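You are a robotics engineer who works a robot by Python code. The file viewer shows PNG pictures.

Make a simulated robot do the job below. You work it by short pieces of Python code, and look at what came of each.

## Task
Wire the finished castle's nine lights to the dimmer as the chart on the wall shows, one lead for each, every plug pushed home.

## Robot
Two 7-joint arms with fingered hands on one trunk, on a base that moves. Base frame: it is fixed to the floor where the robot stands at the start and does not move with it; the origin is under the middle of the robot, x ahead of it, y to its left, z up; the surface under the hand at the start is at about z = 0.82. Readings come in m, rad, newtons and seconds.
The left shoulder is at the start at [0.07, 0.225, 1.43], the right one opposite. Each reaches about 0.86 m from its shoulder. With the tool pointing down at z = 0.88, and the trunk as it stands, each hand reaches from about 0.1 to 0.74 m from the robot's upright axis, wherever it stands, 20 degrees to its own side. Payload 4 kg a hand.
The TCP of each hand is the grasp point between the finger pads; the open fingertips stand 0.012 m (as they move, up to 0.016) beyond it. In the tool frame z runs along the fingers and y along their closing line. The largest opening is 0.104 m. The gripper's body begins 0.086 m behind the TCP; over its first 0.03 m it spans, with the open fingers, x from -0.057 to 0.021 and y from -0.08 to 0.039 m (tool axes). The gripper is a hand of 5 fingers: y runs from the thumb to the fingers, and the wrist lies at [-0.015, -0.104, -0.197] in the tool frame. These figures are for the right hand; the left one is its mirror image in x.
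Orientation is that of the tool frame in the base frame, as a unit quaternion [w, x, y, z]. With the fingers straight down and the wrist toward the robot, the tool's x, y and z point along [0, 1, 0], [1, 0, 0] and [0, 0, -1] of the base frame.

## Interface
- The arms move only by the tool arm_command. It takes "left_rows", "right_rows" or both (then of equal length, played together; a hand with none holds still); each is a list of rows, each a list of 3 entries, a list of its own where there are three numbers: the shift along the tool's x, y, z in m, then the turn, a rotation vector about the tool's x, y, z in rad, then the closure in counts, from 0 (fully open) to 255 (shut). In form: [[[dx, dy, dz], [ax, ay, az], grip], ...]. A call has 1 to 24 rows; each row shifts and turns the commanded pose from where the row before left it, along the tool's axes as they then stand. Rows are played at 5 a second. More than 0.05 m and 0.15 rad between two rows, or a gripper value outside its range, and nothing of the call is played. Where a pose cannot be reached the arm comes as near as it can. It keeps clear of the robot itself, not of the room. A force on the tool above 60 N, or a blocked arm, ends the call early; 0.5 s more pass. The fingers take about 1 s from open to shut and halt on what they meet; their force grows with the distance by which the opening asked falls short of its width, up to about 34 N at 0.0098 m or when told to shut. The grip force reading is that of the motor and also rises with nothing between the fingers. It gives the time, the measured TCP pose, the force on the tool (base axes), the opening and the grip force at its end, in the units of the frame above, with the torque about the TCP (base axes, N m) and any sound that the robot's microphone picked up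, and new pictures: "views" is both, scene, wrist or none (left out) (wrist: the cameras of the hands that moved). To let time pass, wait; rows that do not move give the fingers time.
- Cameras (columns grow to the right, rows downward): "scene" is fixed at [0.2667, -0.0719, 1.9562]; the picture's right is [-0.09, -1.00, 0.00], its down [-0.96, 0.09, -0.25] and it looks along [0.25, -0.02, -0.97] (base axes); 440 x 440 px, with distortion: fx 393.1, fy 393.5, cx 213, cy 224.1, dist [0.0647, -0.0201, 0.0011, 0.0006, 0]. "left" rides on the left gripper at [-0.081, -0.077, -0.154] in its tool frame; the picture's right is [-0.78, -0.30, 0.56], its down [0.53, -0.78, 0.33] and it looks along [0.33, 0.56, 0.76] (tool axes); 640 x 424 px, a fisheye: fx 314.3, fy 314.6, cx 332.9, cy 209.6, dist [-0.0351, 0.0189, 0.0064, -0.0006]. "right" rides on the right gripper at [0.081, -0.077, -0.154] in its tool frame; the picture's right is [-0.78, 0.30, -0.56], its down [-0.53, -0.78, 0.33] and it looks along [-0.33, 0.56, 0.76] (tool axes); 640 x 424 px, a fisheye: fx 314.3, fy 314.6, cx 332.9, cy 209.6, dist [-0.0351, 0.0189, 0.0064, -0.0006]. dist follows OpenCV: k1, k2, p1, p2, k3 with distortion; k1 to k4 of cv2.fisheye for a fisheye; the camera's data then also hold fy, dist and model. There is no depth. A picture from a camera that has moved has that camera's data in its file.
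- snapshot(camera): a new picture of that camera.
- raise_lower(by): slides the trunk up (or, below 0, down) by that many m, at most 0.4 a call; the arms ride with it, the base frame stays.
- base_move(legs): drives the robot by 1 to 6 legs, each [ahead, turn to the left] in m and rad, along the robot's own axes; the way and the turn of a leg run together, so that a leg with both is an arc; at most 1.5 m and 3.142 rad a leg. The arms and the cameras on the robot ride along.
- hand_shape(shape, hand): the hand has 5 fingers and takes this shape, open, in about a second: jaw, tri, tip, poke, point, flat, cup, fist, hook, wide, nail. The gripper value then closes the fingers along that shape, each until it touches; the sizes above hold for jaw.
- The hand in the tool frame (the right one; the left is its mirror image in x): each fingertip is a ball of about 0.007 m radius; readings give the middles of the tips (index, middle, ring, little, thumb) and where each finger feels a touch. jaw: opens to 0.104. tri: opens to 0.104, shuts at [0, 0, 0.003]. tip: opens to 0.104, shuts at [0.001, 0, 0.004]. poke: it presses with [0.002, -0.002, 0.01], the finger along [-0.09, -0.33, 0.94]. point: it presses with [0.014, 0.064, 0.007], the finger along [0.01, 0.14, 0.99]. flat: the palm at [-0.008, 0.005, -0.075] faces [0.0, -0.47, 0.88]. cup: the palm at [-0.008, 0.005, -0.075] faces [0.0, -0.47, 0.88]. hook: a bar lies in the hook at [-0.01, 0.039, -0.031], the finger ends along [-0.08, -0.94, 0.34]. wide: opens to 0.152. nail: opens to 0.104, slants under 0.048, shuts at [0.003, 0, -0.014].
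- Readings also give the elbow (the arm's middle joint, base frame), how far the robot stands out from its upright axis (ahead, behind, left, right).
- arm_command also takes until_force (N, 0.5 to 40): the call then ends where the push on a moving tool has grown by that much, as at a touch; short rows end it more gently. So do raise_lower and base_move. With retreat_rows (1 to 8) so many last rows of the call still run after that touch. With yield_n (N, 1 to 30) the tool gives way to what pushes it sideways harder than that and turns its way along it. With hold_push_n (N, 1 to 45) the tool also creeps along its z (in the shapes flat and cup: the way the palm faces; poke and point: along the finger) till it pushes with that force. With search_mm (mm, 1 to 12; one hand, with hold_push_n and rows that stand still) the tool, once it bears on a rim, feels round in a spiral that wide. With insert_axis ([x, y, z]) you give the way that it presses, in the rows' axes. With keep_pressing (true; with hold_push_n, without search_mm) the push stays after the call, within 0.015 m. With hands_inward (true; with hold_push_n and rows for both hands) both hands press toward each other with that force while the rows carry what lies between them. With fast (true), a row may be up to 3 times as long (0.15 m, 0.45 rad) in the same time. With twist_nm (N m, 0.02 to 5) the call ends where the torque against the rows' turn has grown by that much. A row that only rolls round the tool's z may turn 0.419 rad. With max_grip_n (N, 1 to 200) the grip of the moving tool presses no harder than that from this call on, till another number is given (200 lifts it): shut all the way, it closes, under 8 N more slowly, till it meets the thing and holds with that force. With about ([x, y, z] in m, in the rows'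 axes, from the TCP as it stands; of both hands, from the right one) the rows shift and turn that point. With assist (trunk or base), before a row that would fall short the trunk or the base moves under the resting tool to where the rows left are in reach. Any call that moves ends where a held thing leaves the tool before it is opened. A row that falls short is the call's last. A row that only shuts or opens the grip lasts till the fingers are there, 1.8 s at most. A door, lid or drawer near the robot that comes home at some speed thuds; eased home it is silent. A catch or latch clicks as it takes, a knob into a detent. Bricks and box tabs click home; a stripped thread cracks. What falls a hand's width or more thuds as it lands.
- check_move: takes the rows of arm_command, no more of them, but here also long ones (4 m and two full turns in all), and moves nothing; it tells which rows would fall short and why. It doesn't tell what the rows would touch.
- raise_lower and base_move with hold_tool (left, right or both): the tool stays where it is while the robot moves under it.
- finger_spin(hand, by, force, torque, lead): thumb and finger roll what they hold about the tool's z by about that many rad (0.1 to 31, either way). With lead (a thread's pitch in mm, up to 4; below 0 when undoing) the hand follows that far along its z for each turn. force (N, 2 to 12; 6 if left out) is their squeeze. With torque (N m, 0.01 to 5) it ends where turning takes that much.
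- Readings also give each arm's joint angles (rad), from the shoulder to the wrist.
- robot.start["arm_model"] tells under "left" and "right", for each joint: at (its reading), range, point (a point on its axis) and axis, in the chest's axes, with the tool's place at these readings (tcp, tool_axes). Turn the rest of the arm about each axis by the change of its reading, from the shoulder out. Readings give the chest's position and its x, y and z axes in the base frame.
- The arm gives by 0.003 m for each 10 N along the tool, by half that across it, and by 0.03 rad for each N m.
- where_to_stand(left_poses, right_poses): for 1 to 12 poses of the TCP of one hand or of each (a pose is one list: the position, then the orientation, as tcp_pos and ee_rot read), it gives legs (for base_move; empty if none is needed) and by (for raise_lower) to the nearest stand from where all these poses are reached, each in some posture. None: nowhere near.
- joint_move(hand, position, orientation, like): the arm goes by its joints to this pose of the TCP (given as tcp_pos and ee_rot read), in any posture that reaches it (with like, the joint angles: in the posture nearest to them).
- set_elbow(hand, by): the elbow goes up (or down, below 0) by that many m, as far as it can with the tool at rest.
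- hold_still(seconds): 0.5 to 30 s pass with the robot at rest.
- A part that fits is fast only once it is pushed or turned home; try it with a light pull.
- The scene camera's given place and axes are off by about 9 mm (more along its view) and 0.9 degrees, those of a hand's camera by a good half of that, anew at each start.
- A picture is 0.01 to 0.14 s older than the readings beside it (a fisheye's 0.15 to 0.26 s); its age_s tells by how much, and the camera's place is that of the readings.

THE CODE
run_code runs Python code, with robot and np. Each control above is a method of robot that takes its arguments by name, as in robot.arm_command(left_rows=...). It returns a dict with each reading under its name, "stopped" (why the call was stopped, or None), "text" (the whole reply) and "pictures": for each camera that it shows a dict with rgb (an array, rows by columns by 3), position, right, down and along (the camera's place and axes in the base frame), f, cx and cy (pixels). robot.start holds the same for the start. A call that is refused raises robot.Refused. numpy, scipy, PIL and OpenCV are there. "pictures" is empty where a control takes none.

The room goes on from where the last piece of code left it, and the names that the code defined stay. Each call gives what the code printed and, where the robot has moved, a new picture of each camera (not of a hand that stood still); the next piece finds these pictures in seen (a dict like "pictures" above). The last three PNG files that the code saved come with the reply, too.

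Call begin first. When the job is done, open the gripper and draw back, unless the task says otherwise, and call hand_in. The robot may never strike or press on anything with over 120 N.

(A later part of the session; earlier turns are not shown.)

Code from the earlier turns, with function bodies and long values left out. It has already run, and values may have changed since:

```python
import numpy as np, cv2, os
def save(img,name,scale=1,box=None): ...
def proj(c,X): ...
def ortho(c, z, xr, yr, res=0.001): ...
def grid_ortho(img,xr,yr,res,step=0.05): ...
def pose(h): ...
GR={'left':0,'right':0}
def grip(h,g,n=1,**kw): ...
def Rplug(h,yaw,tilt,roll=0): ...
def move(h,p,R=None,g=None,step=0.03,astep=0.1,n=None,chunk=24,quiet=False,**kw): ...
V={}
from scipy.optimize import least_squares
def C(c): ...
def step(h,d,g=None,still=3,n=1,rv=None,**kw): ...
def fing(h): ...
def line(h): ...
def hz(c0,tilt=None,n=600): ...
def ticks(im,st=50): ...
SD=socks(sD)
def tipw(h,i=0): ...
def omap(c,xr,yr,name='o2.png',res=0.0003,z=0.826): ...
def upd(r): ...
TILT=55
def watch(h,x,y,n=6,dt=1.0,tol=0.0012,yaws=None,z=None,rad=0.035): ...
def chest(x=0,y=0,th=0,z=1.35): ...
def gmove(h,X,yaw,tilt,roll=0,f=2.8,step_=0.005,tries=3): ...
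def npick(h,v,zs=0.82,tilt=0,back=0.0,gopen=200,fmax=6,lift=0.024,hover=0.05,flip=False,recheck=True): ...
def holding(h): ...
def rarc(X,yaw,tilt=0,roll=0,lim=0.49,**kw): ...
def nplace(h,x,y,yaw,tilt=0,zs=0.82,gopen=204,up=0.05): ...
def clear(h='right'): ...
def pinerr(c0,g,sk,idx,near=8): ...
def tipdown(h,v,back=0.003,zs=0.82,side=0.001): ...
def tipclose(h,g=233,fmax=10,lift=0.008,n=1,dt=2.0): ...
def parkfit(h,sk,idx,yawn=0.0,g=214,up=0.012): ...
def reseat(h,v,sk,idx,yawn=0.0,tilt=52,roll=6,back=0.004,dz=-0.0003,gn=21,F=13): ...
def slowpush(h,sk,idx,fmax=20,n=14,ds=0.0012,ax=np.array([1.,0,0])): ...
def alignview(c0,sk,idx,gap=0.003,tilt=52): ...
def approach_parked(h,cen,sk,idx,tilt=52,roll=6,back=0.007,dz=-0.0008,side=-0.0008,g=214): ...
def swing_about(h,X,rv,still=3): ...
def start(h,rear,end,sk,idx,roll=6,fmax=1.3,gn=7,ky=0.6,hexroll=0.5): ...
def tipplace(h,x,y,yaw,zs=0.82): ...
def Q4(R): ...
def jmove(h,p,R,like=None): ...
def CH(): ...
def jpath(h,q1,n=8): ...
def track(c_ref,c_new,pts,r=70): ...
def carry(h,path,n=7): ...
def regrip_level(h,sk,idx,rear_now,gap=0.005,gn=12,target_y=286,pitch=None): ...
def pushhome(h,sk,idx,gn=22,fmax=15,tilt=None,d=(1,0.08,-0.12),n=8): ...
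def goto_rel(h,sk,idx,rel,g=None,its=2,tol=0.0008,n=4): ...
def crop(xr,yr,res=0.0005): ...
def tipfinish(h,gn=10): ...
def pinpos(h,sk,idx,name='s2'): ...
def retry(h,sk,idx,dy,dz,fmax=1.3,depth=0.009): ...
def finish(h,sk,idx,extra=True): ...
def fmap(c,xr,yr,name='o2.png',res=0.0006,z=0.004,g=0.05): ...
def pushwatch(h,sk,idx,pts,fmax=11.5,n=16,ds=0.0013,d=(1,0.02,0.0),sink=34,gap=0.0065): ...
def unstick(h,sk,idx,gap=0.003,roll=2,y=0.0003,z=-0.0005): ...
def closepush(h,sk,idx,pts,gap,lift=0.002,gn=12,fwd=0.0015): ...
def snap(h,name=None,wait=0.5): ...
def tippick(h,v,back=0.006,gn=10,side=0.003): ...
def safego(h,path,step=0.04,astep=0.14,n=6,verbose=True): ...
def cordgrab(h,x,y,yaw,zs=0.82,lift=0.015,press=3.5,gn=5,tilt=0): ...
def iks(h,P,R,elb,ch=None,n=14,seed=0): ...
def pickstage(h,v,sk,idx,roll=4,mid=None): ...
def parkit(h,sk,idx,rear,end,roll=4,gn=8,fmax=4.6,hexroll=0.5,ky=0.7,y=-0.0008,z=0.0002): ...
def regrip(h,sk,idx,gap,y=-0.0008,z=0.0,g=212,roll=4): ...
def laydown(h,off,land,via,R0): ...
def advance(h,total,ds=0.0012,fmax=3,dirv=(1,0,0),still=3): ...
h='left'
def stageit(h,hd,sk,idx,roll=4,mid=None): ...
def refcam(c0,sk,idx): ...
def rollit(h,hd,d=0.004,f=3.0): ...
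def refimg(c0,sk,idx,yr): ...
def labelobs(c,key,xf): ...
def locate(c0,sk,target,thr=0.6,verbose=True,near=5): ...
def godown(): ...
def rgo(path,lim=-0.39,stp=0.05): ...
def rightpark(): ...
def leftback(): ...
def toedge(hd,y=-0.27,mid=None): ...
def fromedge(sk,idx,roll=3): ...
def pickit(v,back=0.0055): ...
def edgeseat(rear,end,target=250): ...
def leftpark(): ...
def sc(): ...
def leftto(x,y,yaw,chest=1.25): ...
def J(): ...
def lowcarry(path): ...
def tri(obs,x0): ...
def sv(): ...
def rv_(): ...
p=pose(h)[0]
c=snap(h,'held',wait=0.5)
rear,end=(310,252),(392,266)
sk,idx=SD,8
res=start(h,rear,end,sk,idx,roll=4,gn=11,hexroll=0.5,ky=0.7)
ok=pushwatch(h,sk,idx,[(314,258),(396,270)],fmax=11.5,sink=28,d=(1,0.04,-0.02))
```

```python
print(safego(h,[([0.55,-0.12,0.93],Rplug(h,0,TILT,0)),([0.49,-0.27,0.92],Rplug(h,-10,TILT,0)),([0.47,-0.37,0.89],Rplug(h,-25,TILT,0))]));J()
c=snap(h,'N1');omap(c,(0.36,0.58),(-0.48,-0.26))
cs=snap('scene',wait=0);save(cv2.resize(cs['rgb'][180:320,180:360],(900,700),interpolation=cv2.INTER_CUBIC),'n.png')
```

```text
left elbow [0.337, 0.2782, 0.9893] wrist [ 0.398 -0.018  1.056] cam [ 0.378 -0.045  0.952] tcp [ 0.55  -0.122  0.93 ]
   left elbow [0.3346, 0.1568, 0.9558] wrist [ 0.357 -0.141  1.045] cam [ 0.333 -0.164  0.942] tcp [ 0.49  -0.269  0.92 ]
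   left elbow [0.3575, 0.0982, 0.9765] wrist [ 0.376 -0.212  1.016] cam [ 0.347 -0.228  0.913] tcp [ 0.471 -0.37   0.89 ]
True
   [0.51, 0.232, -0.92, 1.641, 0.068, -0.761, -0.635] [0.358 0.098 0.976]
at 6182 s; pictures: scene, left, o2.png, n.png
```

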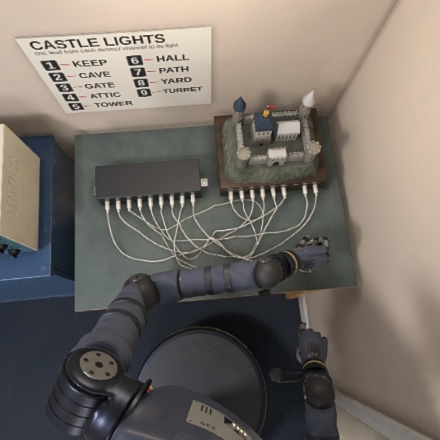

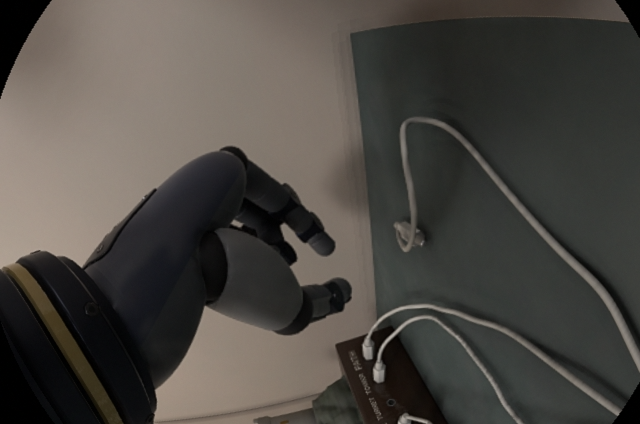

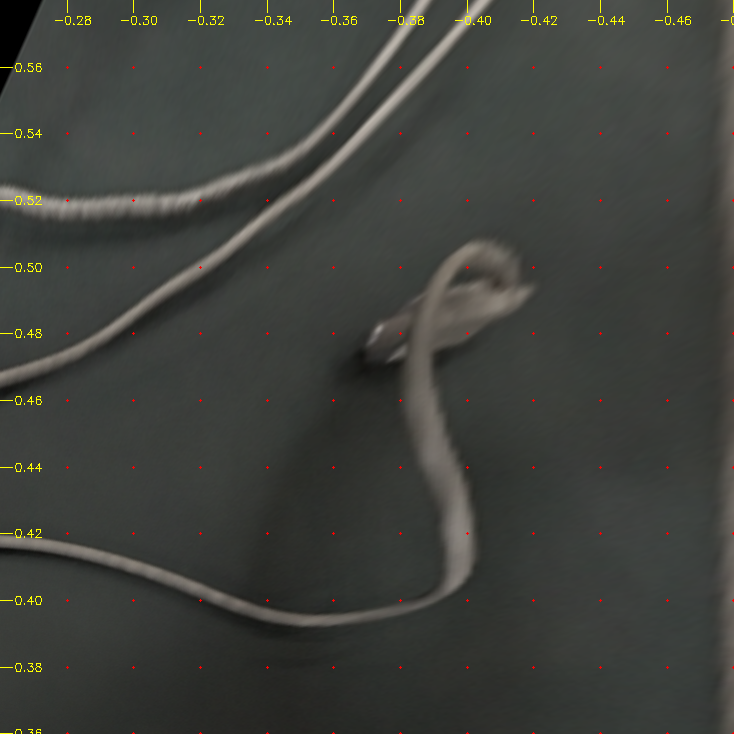

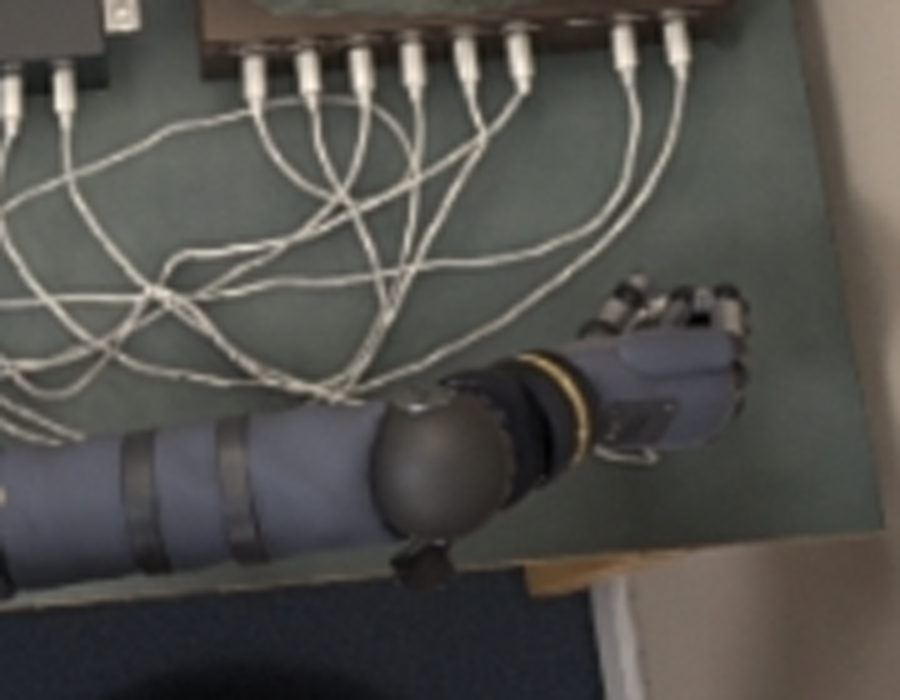

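```python
V['A1']=V['N1']
print(safego(h,[([0.46,-0.385,0.895],Rplug(h,8,48,0))]));J()
c=snap(h,'A2');cs=snap('scene',wait=0)
ims=[]
for z in (0.826,0.84):
    ims.append(np.hstack([grid_ortho(ortho(C(k),z,(0.38,0.54),(-0.44,-0.33),0.0003),(0.38,0.54),(-0.44,-0.33),0.0003,0.02) for k in ('A1','A2')]))
save(np.hstack(ims),'o2.png')
```

```text
left elbow [0.2965, 0.0035, 0.9703] wrist [ 0.311 -0.301  1.039] cam [ 0.282 -0.333  0.939] tcp [ 0.46  -0.386  0.896]
True
   [0.513, -0.112, -0.878, 1.438, -0.449, -1.196, -0.138] [0.296 0.004 0.97 ]
at 6184 s; pictures: scene, left, o2.png
```

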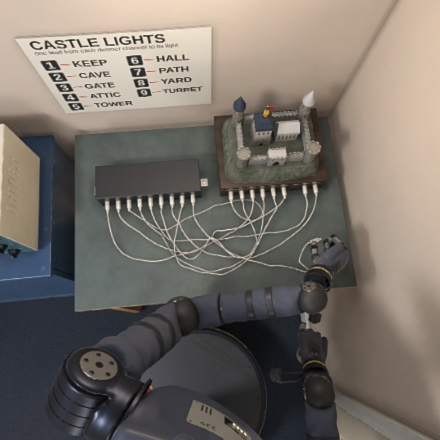

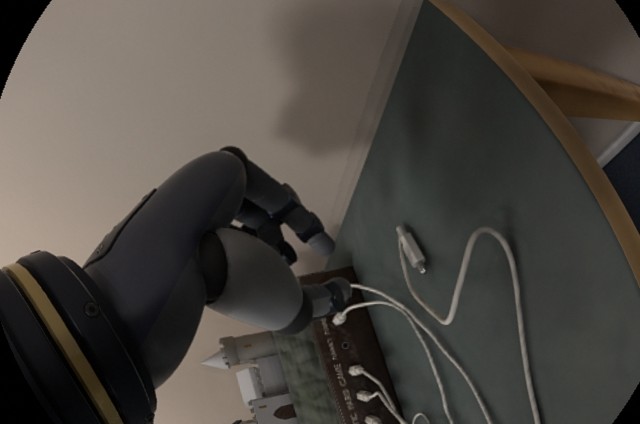

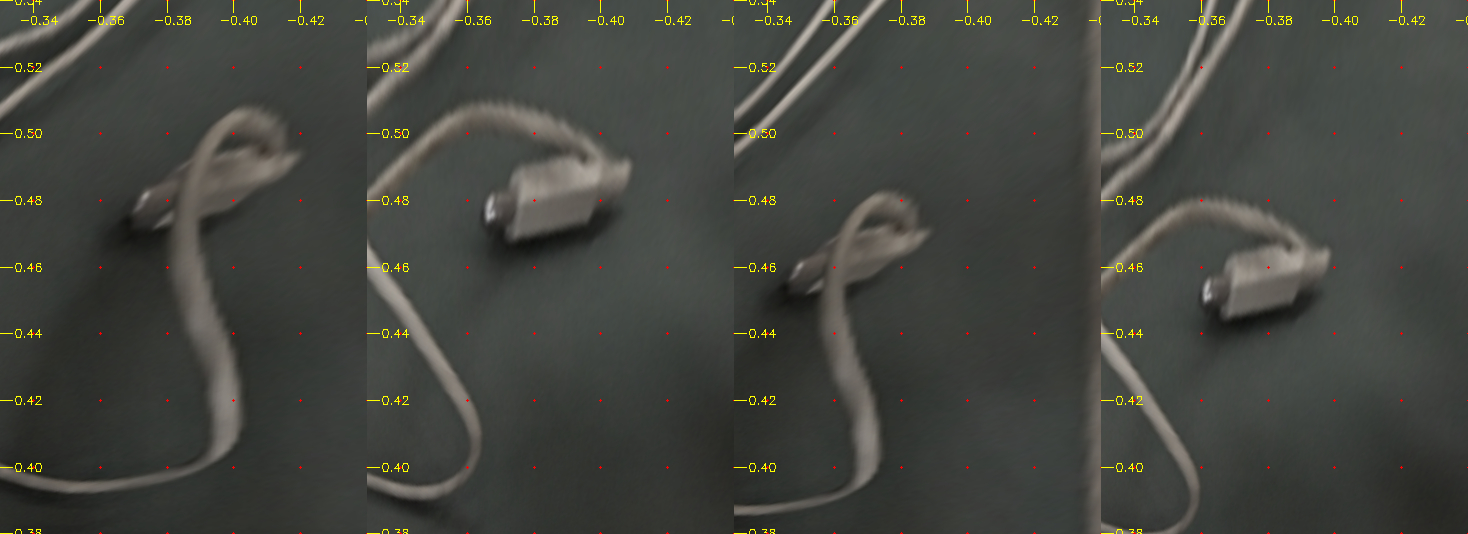

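```python
def ray(c,uv,z):
    so=least_squares(lambda X:proj(C(c),[X[0],X[1],z])[0]-np.array(uv),[0.42,-0.36],x_scale=0.01);return np.r_[so.x,z]
P1=np.array([(398,228),(398,238),(406,249),(413,235),(412,200),(405,160),(402,130),(412,120),(440,123),(470,145),(500,180)],float)
P1=np.vstack([np.linspace(P1[i],P1[i+1],20) for i in range(len(P1)-1)])
for uv in [(403,265),(415,295),(432,313),(445,322),(452,305),(458,285),(470,245),(485,230),(505,245)]:
    best=[]
    for z in np.arange(0.822,0.89,0.002):
        X=ray('A2',uv,z);q=proj(C('A1'),X)[0];dd=np.linalg.norm(P1-q,axis=1);best.append((dd.min(),X,dd.argmin()))
    loc=[b for i,b in enumerate(best) if b[0]<4 and b[0]<=min(x[0] for x in best[max(0,i-2):i+3])]
    print(uv,[(b[1].round(3).tolist(),round(b[0],1),int(b[2]),proj(C(cs),b[1])[0].round().tolist()) for b in loc])
save(cv2.resize(cs['rgb'][220:290,280:350],(700,700),interpolation=cv2.INTER_CUBIC),'n.png')
```

```text
(403, 265) [([0.483, -0.376, 0.836], np.float64(0.5), 42, [311.0, 239.0]), ([0.467, -0.372, 0.844], np.float64(0.1), 13, [311.0, 244.0])]
(415, 295) [([0.458, -0.349, 0.848], np.float64(0.9), 46, [304.0, 248.0]), ([0.443, -0.347, 0.856], np.float64(1.1), 0, [304.0, 253.0])]
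(432, 313) [([0.435, -0.334, 0.854], np.float64(0.5), 64, [300.0, 256.0])]
(445, 322) [([0.418, -0.327, 0.858], np.float64(0.8), 76, [299.0, 262.0])]
(452, 305) [([0.41, -0.333, 0.856], np.float64(1.3), 89, [301.0, 265.0])]
(458, 285) [([0.402, -0.34, 0.854], np.float64(0.9), 101, [304.0, 267.0])]
(470, 245) [([0.393, -0.354, 0.846], np.float64(0.9), 126, [309.0, 271.0])]
(485, 230) [([0.392, -0.358, 0.834], np.float64(0.5), 147, [309.0, 271.0])]
(505, 245) [([0.396, -0.349, 0.822], np.float64(2.1), 167, [305.0, 271.0])]
at 6184 s; pictures: n.png
```

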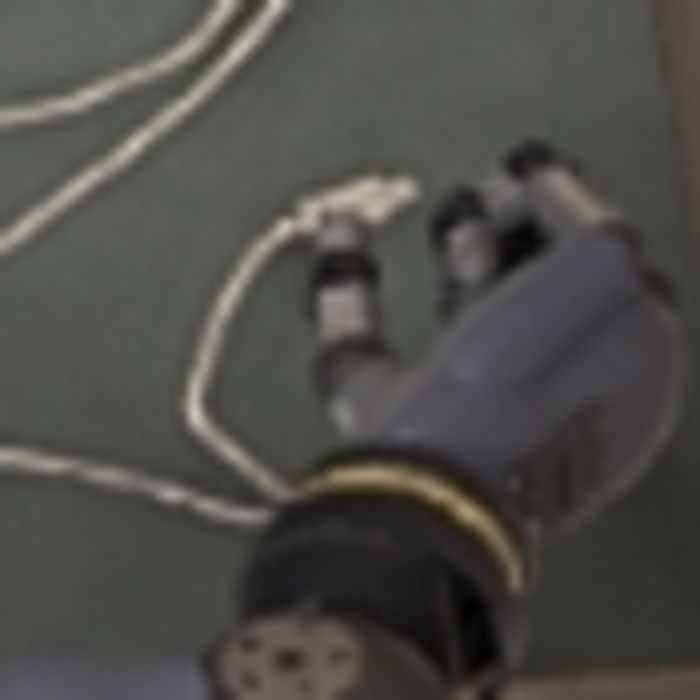

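```python
GR[h]=200
R=Rplug(h,-40,TILT,0);X=np.array([0.460,-0.351,0.847])
print(safego(h,[([0.455,-0.35,0.90],Rplug(h,-20,TILT,0)),(X-0.003*R[:,2]+[0,0,0.03],R)]));J()
move(h,X-0.003*R[:,2],R,step=0.006,until_force=3,quiet=True);line(h)
c=snap(h,'pre');save(ticks(hz(c)[0]),'z.png')
```

```text
left elbow [0.364, 0.1069, 0.9775] wrist [ 0.345 -0.199  1.025] cam [ 0.318 -0.217  0.922] tcp [ 0.454 -0.349  0.9  ]
   left elbow [0.4312, 0.1359, 1.0266] wrist [ 0.411 -0.173  1.005] cam [ 0.378 -0.18   0.901] tcp [ 0.46  -0.35   0.878]
True
   [0.714, 0.473, -1.218, 1.669, 0.377, -0.503, -0.663] [0.431 0.136 1.027]
  p [ 0.4574 -0.3506  0.848 ] F None T [-0.01, -0.03, 0.03] w 0.0215 gf 0.1
at 6189 s; pictures: scene, left, z.png
```

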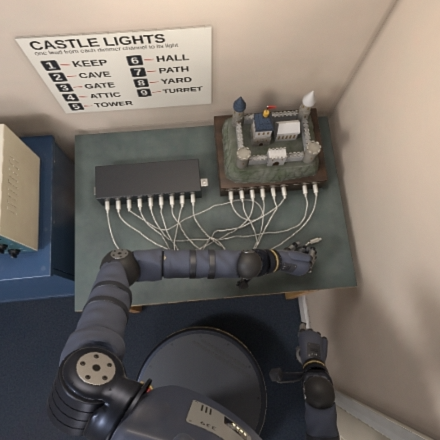

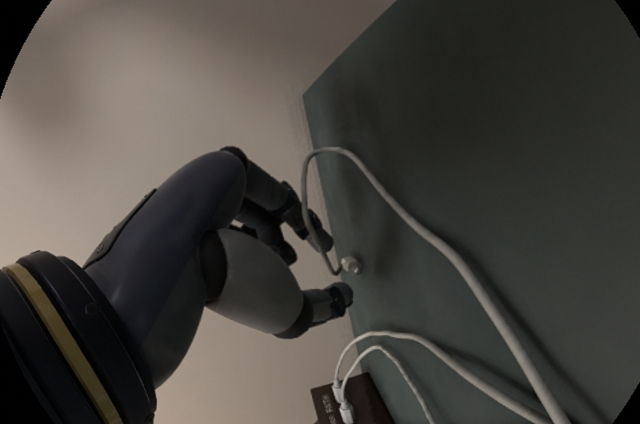

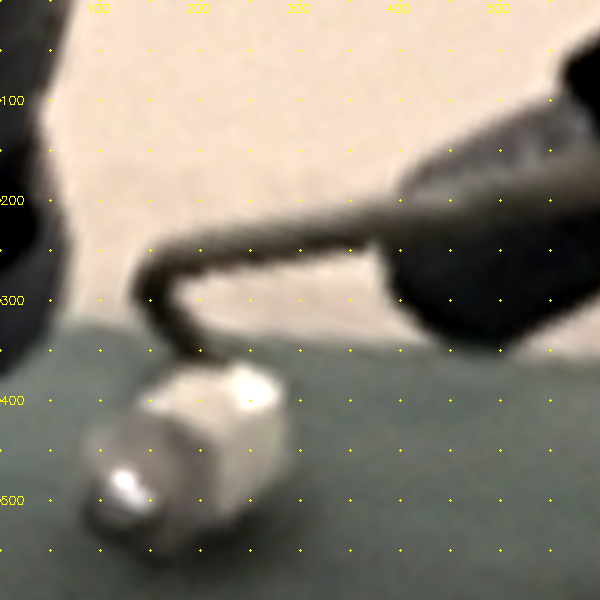

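```python
step(h,[0,0,0.001],still=1)
grip(h,255,3,max_grip_n=5);fing(h);ims=[snap(h,wait=0.5)['rgb'][120:400,220:500]]
for k in range(2):
    move(h,pose(h)[0]+[0.004,-0.004,0.028],step=0.007,quiet=True);ims.append(snap(h,'N1',wait=0.7)['rgb'][120:400,220:500]);fing(h)
save(np.hstack(ims),'n.png',1.6 if False else 2)
```

```text
w 0.0 gf 4.9 idx [-0.0007, 0.0051, 0.0046] th [-0.0003, -0.0076, 0.0044] touch None F [-0.03, 0.03, -0.25]
  w 0.0 gf 5.2 idx [-0.0005, 0.0046, 0.0049] th [-0.0003, -0.0076, 0.0044] touch None F [0.02, 0.14, 0.29]
  w 0.0 gf 5.0 idx [-0.0005, 0.0046, 0.0049] th [-0.0003, -0.0076, 0.0044] touch None F [0.08, -0.13, -0.07]
at 6197 s; pictures: scene, left, n.png
```

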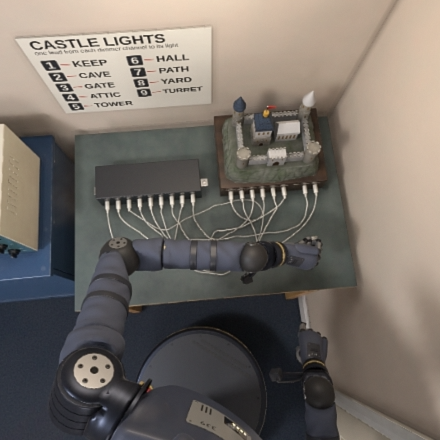

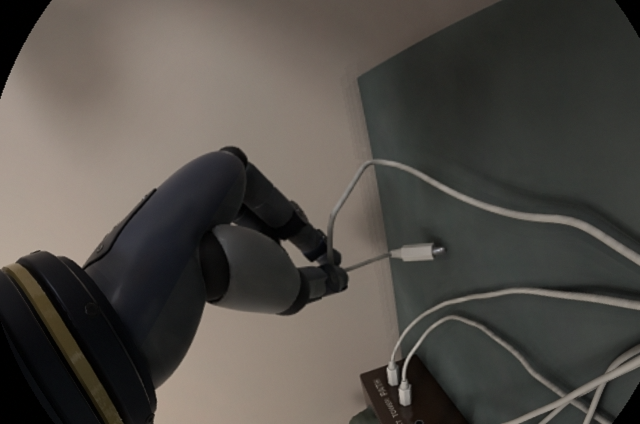

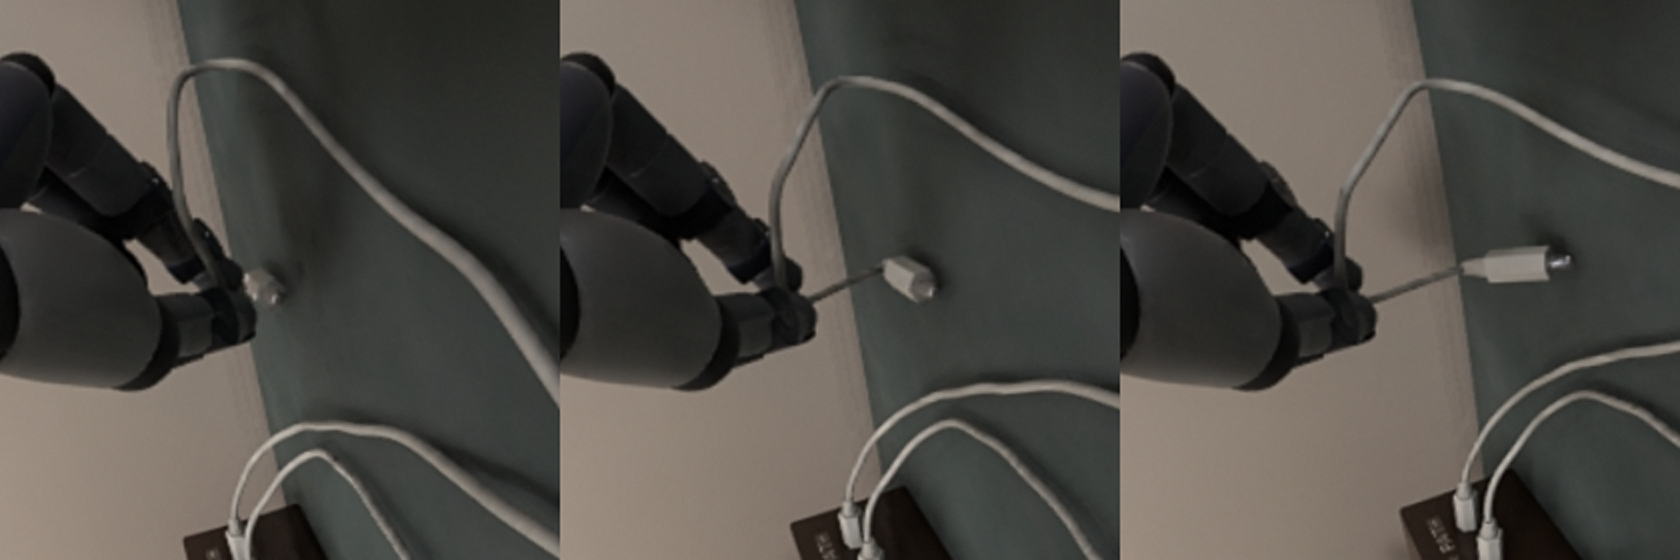

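```python
ims=[]
def lv(): ims.append(snap(h,'N1',wait=0.7)['rgb'][100:400,250:550])
move(h,[0.462,-0.365,0.922],Rplug(h,-15,TILT,0),step=0.008,astep=0.07,quiet=True);lv();J()
move(h,[0.46,-0.365,0.911],step=0.005,quiet=True);lv()
move(h,[0.44,-0.362,0.896],step=0.005,quiet=True);lv()
move(h,[0.418,-0.358,0.875],step=0.005,quiet=True);lv()
save(np.hstack(ims),'n.png');omap(V['N1'],(0.36,0.58),(-0.48,-0.26));None
```

```text
[0.567, 0.199, -1.011, 1.714, -0.148, -0.998, -0.346] [0.365 0.079 0.98 ]
at 6212 s; pictures: scene, left, n.png, o2.png
```

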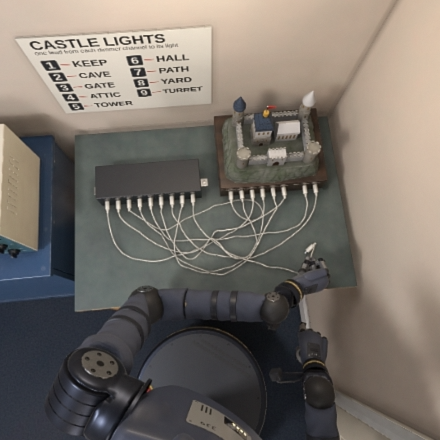

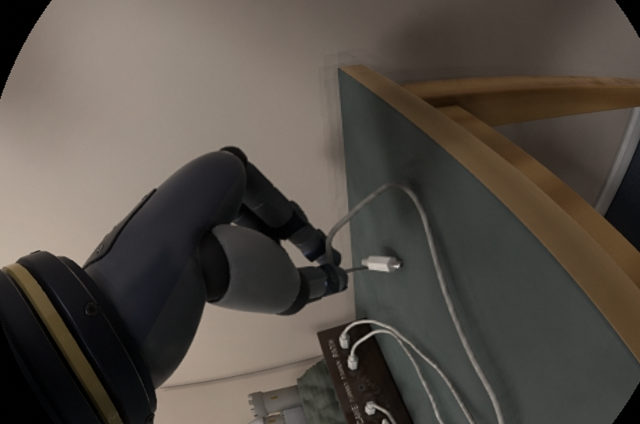

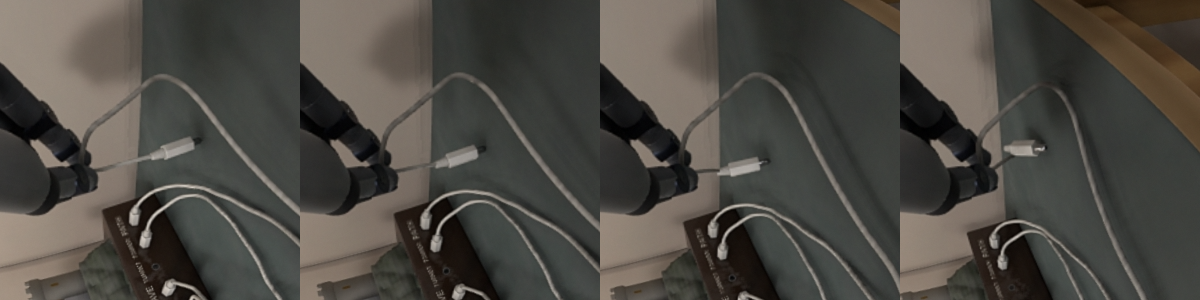

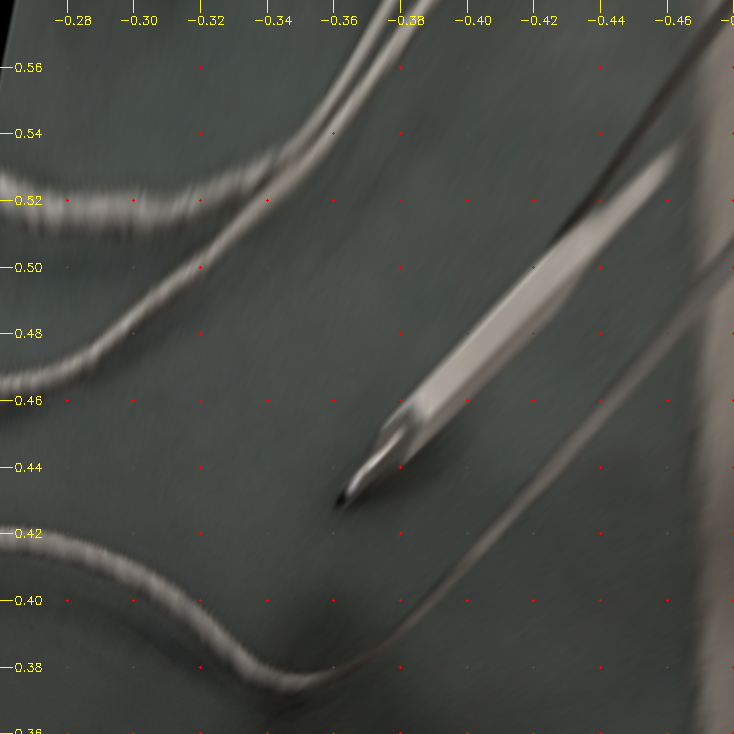

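```python
ims=[]
move(h,[0.44,-0.365,0.925],step=0.008,quiet=True)
move(h,[0.49,-0.395,0.928],step=0.008,quiet=True);lv();J()
move(h,[0.485,-0.395,0.917],step=0.005,quiet=True);lv()
move(h,[0.445,-0.385,0.910],step=0.005,quiet=True);lv()
move(h,[0.415,-0.375,0.896],step=0.005,quiet=True);lv()
save(np.hstack(ims),'n.png');omap(V['N1'],(0.36,0.58),(-0.48,-0.26));None
```

```text
[0.644, 0.14, -0.977, 1.567, -0.089, -0.937, -0.391] [0.369 0.051 0.993]
at 6229 s; pictures: scene, left, n.png, o2.png
```

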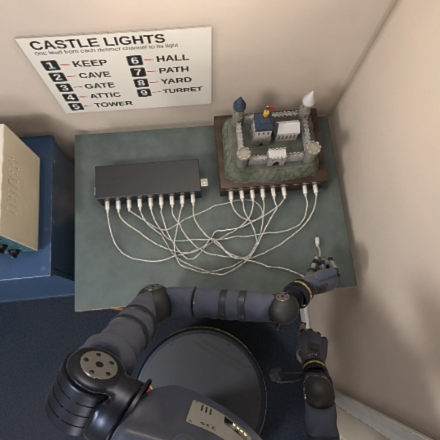

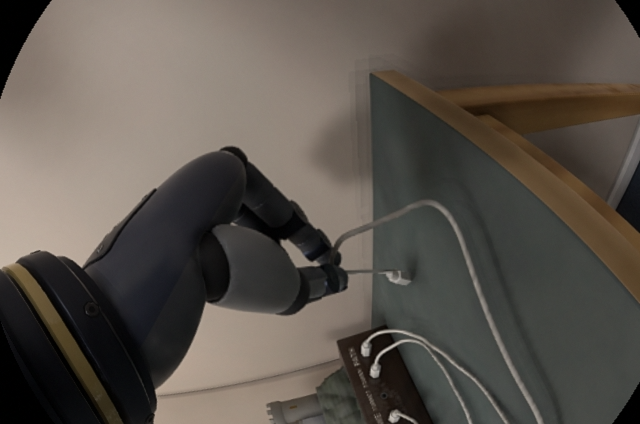

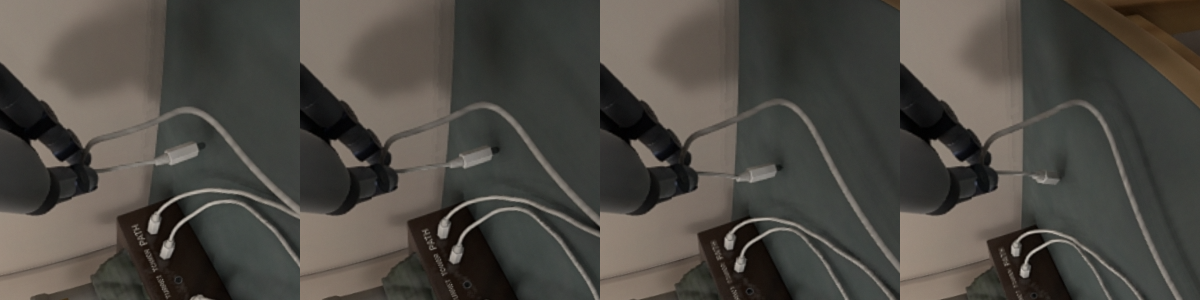

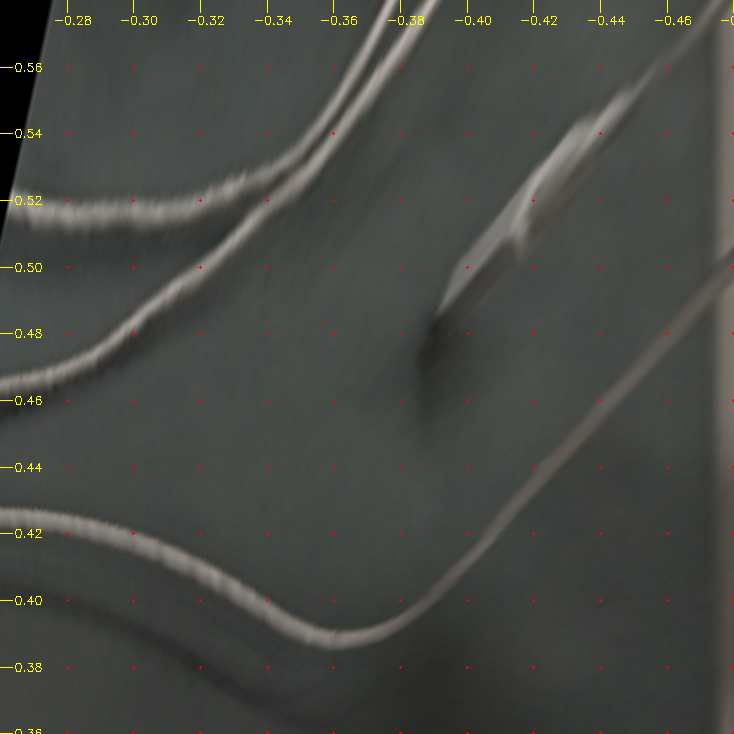

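```python
ims=[]
move(h,[0.397,-0.372,0.876],step=0.005,quiet=True);lv()
move(h,[0.387,-0.37,0.85],step=0.005,quiet=True,until_force=3);lv()
move(h,[0.386,-0.37,0.839],step=0.004,quiet=True,until_force=3);line(h)
grip(h,206,3);lv()
move(h,[0.40,-0.372,0.885],step=0.008,quiet=True)
move(h,[0.45,-0.38,0.887],Rplug(h,-5,TILT,0),step=0.015,quiet=True);lv();J()
save(np.hstack(ims),'n.png');omap(V['N1'],(0.34,0.56),(-0.48,-0.26));None
```

```text
p [ 0.3862 -0.3686  0.8382] F None T [-0.03, -0.01, 0.0] w 0.0 gf 4.7 
   [0.49, 0.037, -0.991, 1.546, -0.401, -1.038, -0.218] [0.319 0.046 0.962]
at 6247 s; pictures: scene, left, n.png, o2.png
```

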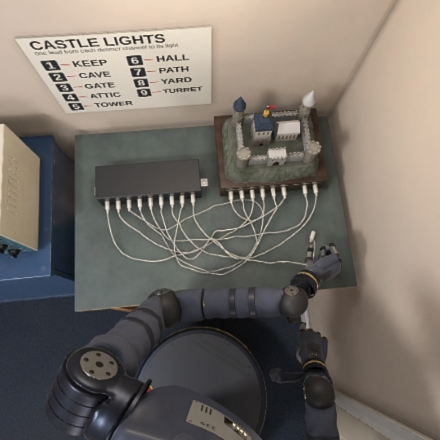

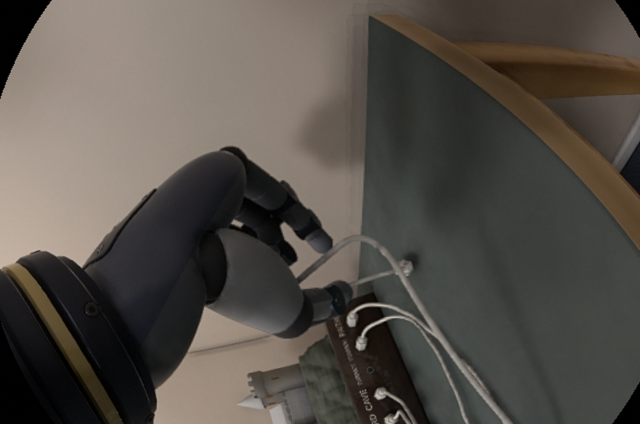

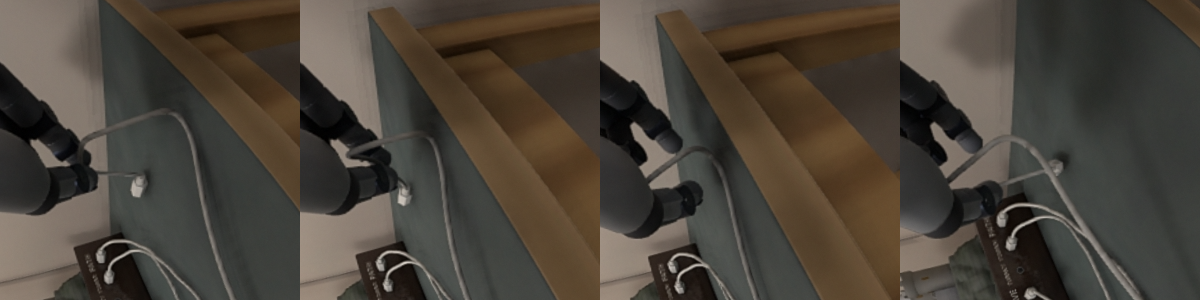

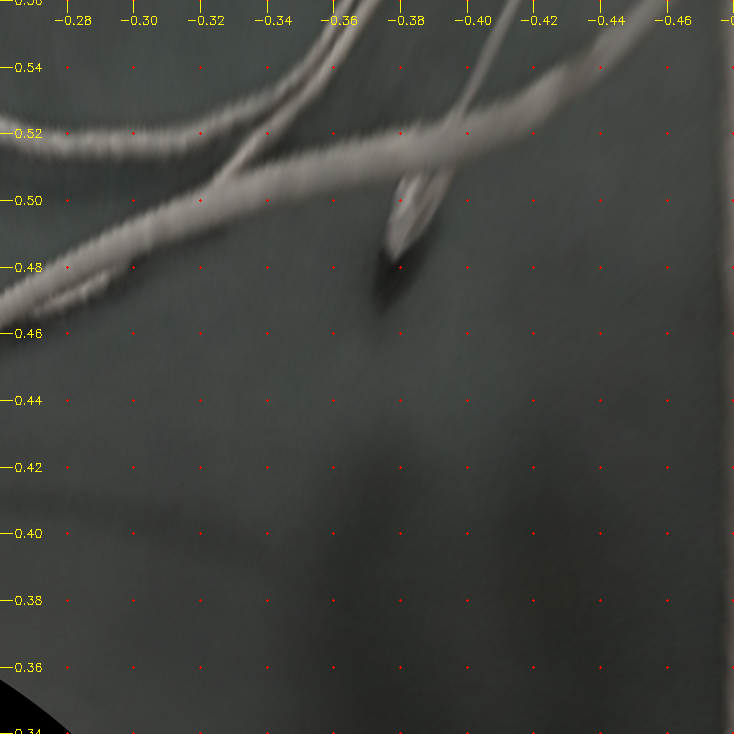

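```python
ims=[]
move(h,[0.40,-0.372,0.86],Rplug(h,-12,TILT,0),step=0.01,quiet=True)
move(h,[0.388,-0.37,0.845],step=0.005,quiet=True,until_force=3);lv()
grip(h,90,4);lv();line(h)
c=V['N1'];save(np.hstack(ims),'n.png')
```

```text
p [ 0.3887 -0.3696  0.846 ] F [0.08, -0.1, 0.36] T [0.0, -0.01, 0.0] w 0.0666 gf 0.0
at 6257 s; pictures: scene, left, n.png
```

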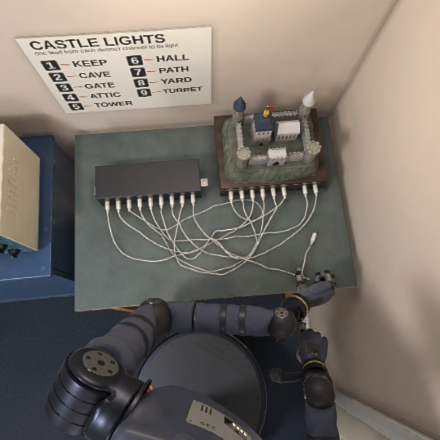

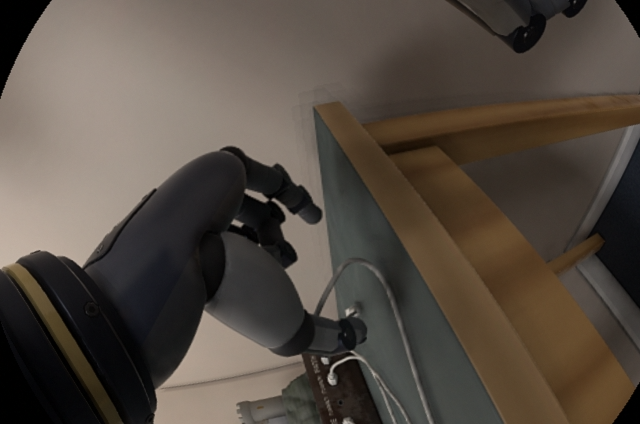

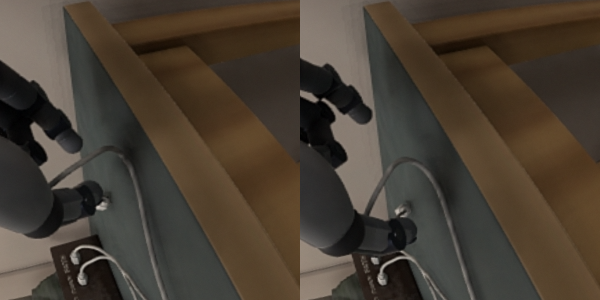

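```python
cs=snap('scene',wait=0)
a=cv2.resize(c['rgb'][240:390,270:420],(750,750),interpolation=cv2.INTER_CUBIC);a=np.clip(255*(a/255.)**0.6,0,255).astype(np.uint8)
b=cv2.resize(cs['rgb'][225:300,270:345],(750,750),interpolation=cv2.INTER_CUBIC)
save(np.hstack([a,b]),'n.png');print(tipw(h,0),tipw(h,4),proj(C(cs),[tipw(h,4)]))
```

```text
[ 0.383  -0.4105  0.8441] [ 0.3998 -0.3293  0.8442] [[299.4737 269.0118]]
at 6260 s; pictures: n.png
```

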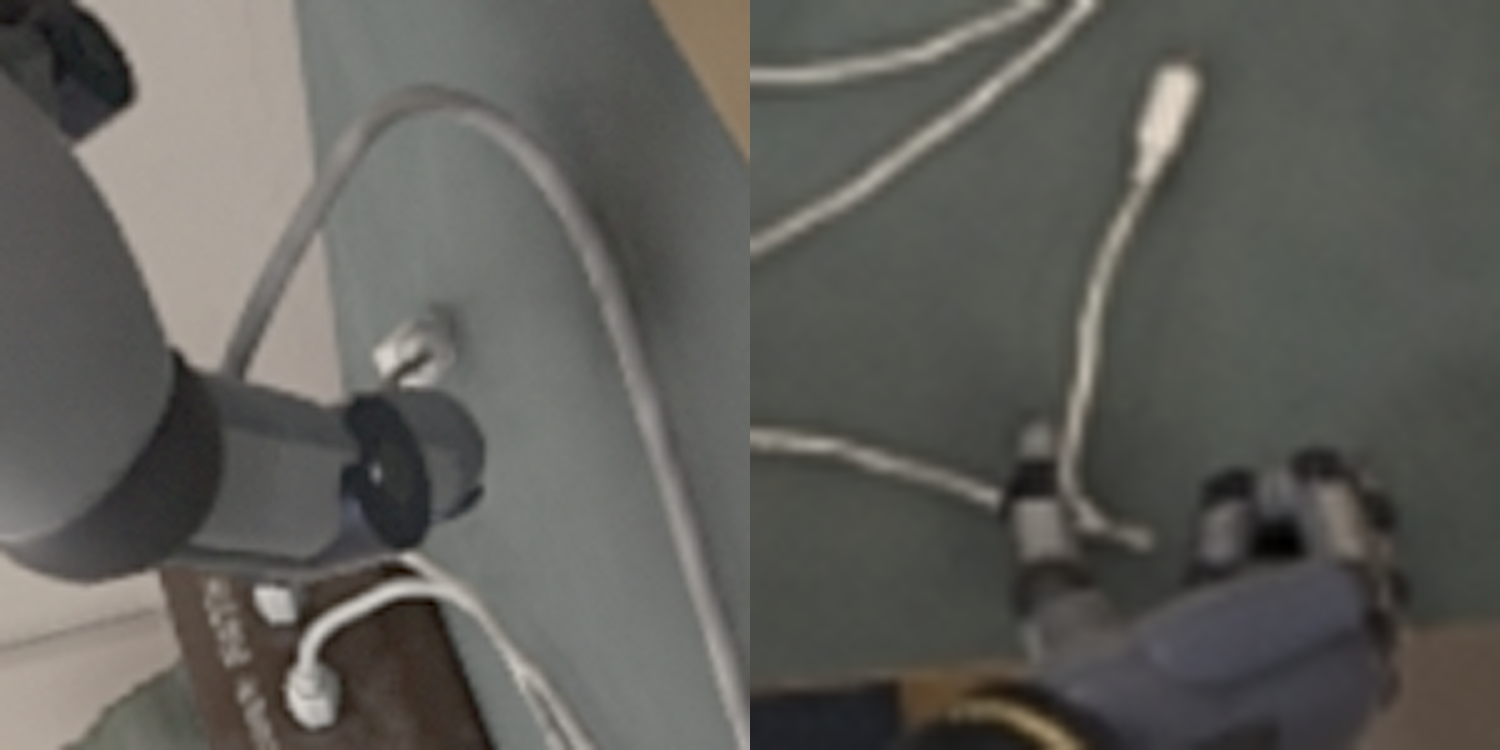

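```python
move(h,pose(h)[0]+[0,0.008,0.0],step=0.004,quiet=True)
move(h,pose(h)[0]+[0.0,0.0,0.065],step=0.01,quiet=True)
move(h,[0.485,-0.383,0.905],Rplug(h,-15,TILT,0),g=200,step=0.015,quiet=True);J()
c,d,ok=watch(h,0.508,-0.387,n=5,yaws=range(-45,16,3));print(d,ok);omap(c,(0.38,0.58),(-0.48,-0.28));None
```

```text
[0.586, 0.162, -0.977, 1.578, -0.124, -0.901, -0.387] [0.366 0.064 0.983]
  t 6268 match 0.87 0.5120 -0.3760 -30
  t 6270 match 0.87 0.5125 -0.3755 -27
(0.870604932308197, np.float64(0.5125), np.float64(-0.3755), -27) True
at 6271 s; pictures: scene, left, o2.png
```

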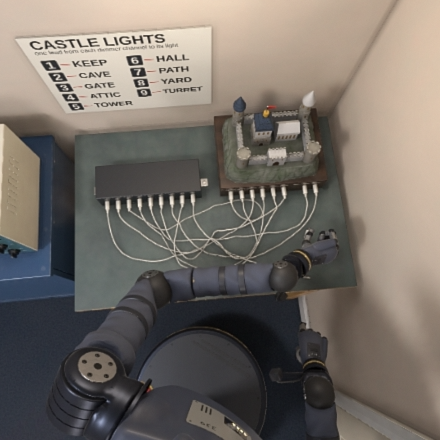

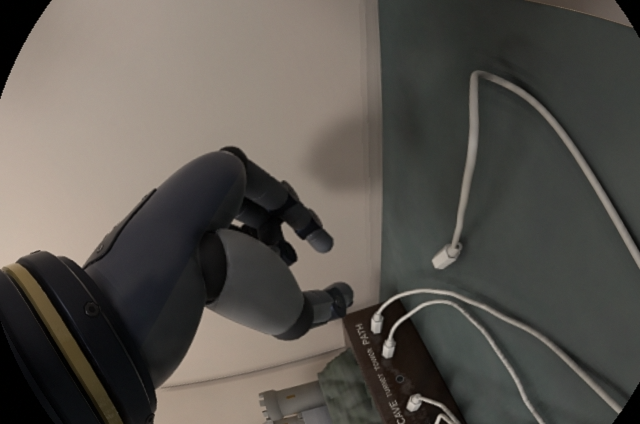

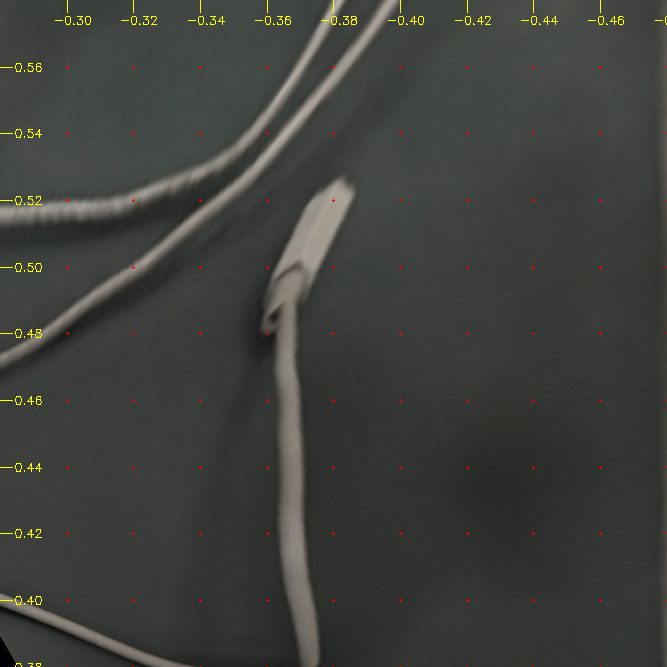

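```python
v=np.array([d[1]-0.006,d[2]+0.003,0.8265,np.radians(-24),0,0]);print(pickit(v));J()
```

```text
plug [ 0.5071 -0.3733  0.8265] [-23.7   0.   28.6] n [30] med 0.76
  p [ 0.5005 -0.3692  0.8306] F [0.11, 0.09, 0.27] T [0.03, -0.02, 0.03] w 0.0184 gf 0.0 
  p [ 0.501  -0.3683  0.8301] F [0.0, -0.27, 0.61] T [-0.02, 0.03, -0.02] w 0.0184 gf 0.0 
  p [ 0.5006 -0.3688  0.83  ] F [0.09, -0.48, 2.26] T [-0.03, -0.01, 0.04] w 0.0182 gf 0.4 
  tips [ 0.4962 -0.3822  0.8276] [ 0.5061 -0.358   0.8287] [[-0.0028, 0.0153, 0.0114], None, None, None, [-0.0029, -0.012, 0.0093]]
True [ 0.5071 -0.3733  0.8265 -0.4135  0.      0.5   ]
  p [ 0.5006 -0.3685  0.8298] F [0.18, -0.82, 2.96] T [-0.02, -0.01, 0.02] w 0.0159 gf 10.1 
  p [ 0.5011 -0.3686  0.8377] F [-0.3, -0.01, -0.25] T [-0.01, -0.01, -0.03] w 0.0126 gf 4.3 
  w 0.0126 gf 4.3 idx [-0.0014, 0.0126, 0.0036] th [-0.0001, -0.0094, 0.0027] touch [[-0.0008, 0.0068, 0.0038], None, None, None, [-0.0024, -0.0035, 0.0036]] F [-0.3, -0.01, -0.25]
True
   [0.567, 0.267, -1.026, 1.447, 0.007, -0.579, -0.471] [0.374 0.098 0.985]
at 6285 s; pictures: scene, left, f.png, z.png, n.png
```

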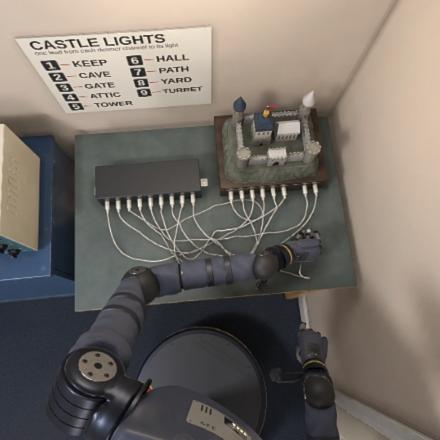

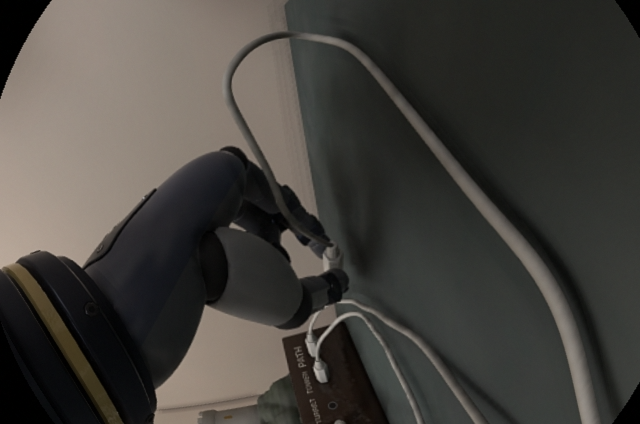

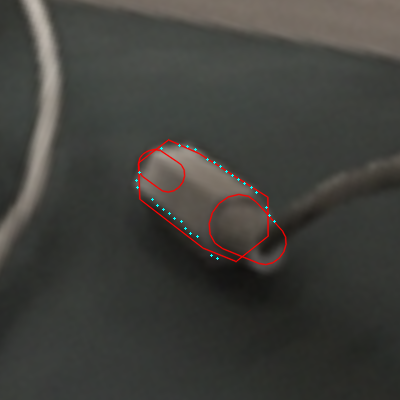

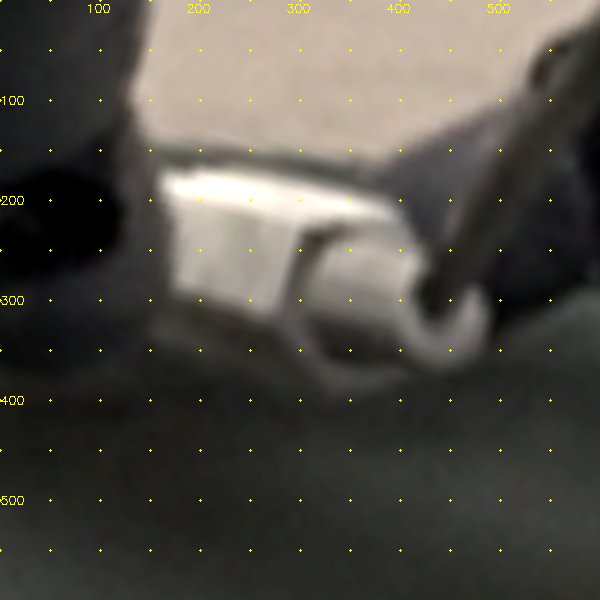

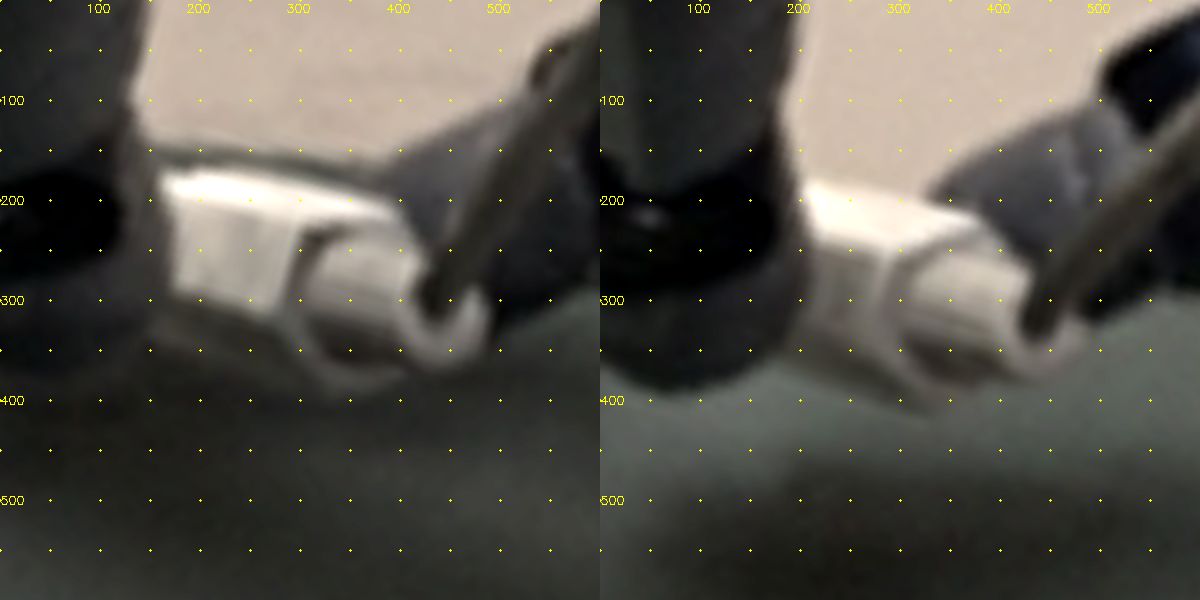

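```python
R=Rplug(h,-12,TILT,0)
move(h,[0.485,-0.39,0.842],R,step=0.008,astep=0.06,quiet=True)
move(h,[0.485,-0.39,0.8295],R,step=0.003,until_force=2.5,quiet=True);step(h,[0,0,0],still=2);line(h)
grip(h,203,2);upd(robot.hold_still(seconds=0.6));line(h)
ims=[ticks(hz(snap(h,wait=0))[0])]
step(h,[-0.004,0.001,0.002],still=2);line(h)
ims.append(ticks(hz(snap(h,wait=0.6))[0]));save(np.hstack(ims),'n.png');print(tipw(h,0),tipw(h,4))
```

```text
p [ 0.4854 -0.3898  0.8297] F [0.01, 0.05, 0.4] T [-0.01, -0.05, -0.01] w 0.0125 gf 4.2 
  p [ 0.4854 -0.3897  0.8296] F [-0.2, -0.12, 0.15] T [0.01, 0.0, -0.01] w 0.0225 gf 0.1 
  p [ 0.4825 -0.3878  0.8314] F [0.12, 0.0, 0.25] T [0.0, -0.02, 0.01] w 0.0225 gf 0.0 
[ 0.4822 -0.4065  0.829 ] [ 0.4883 -0.37    0.8292]
at 6291 s; pictures: scene, left, n.png
```

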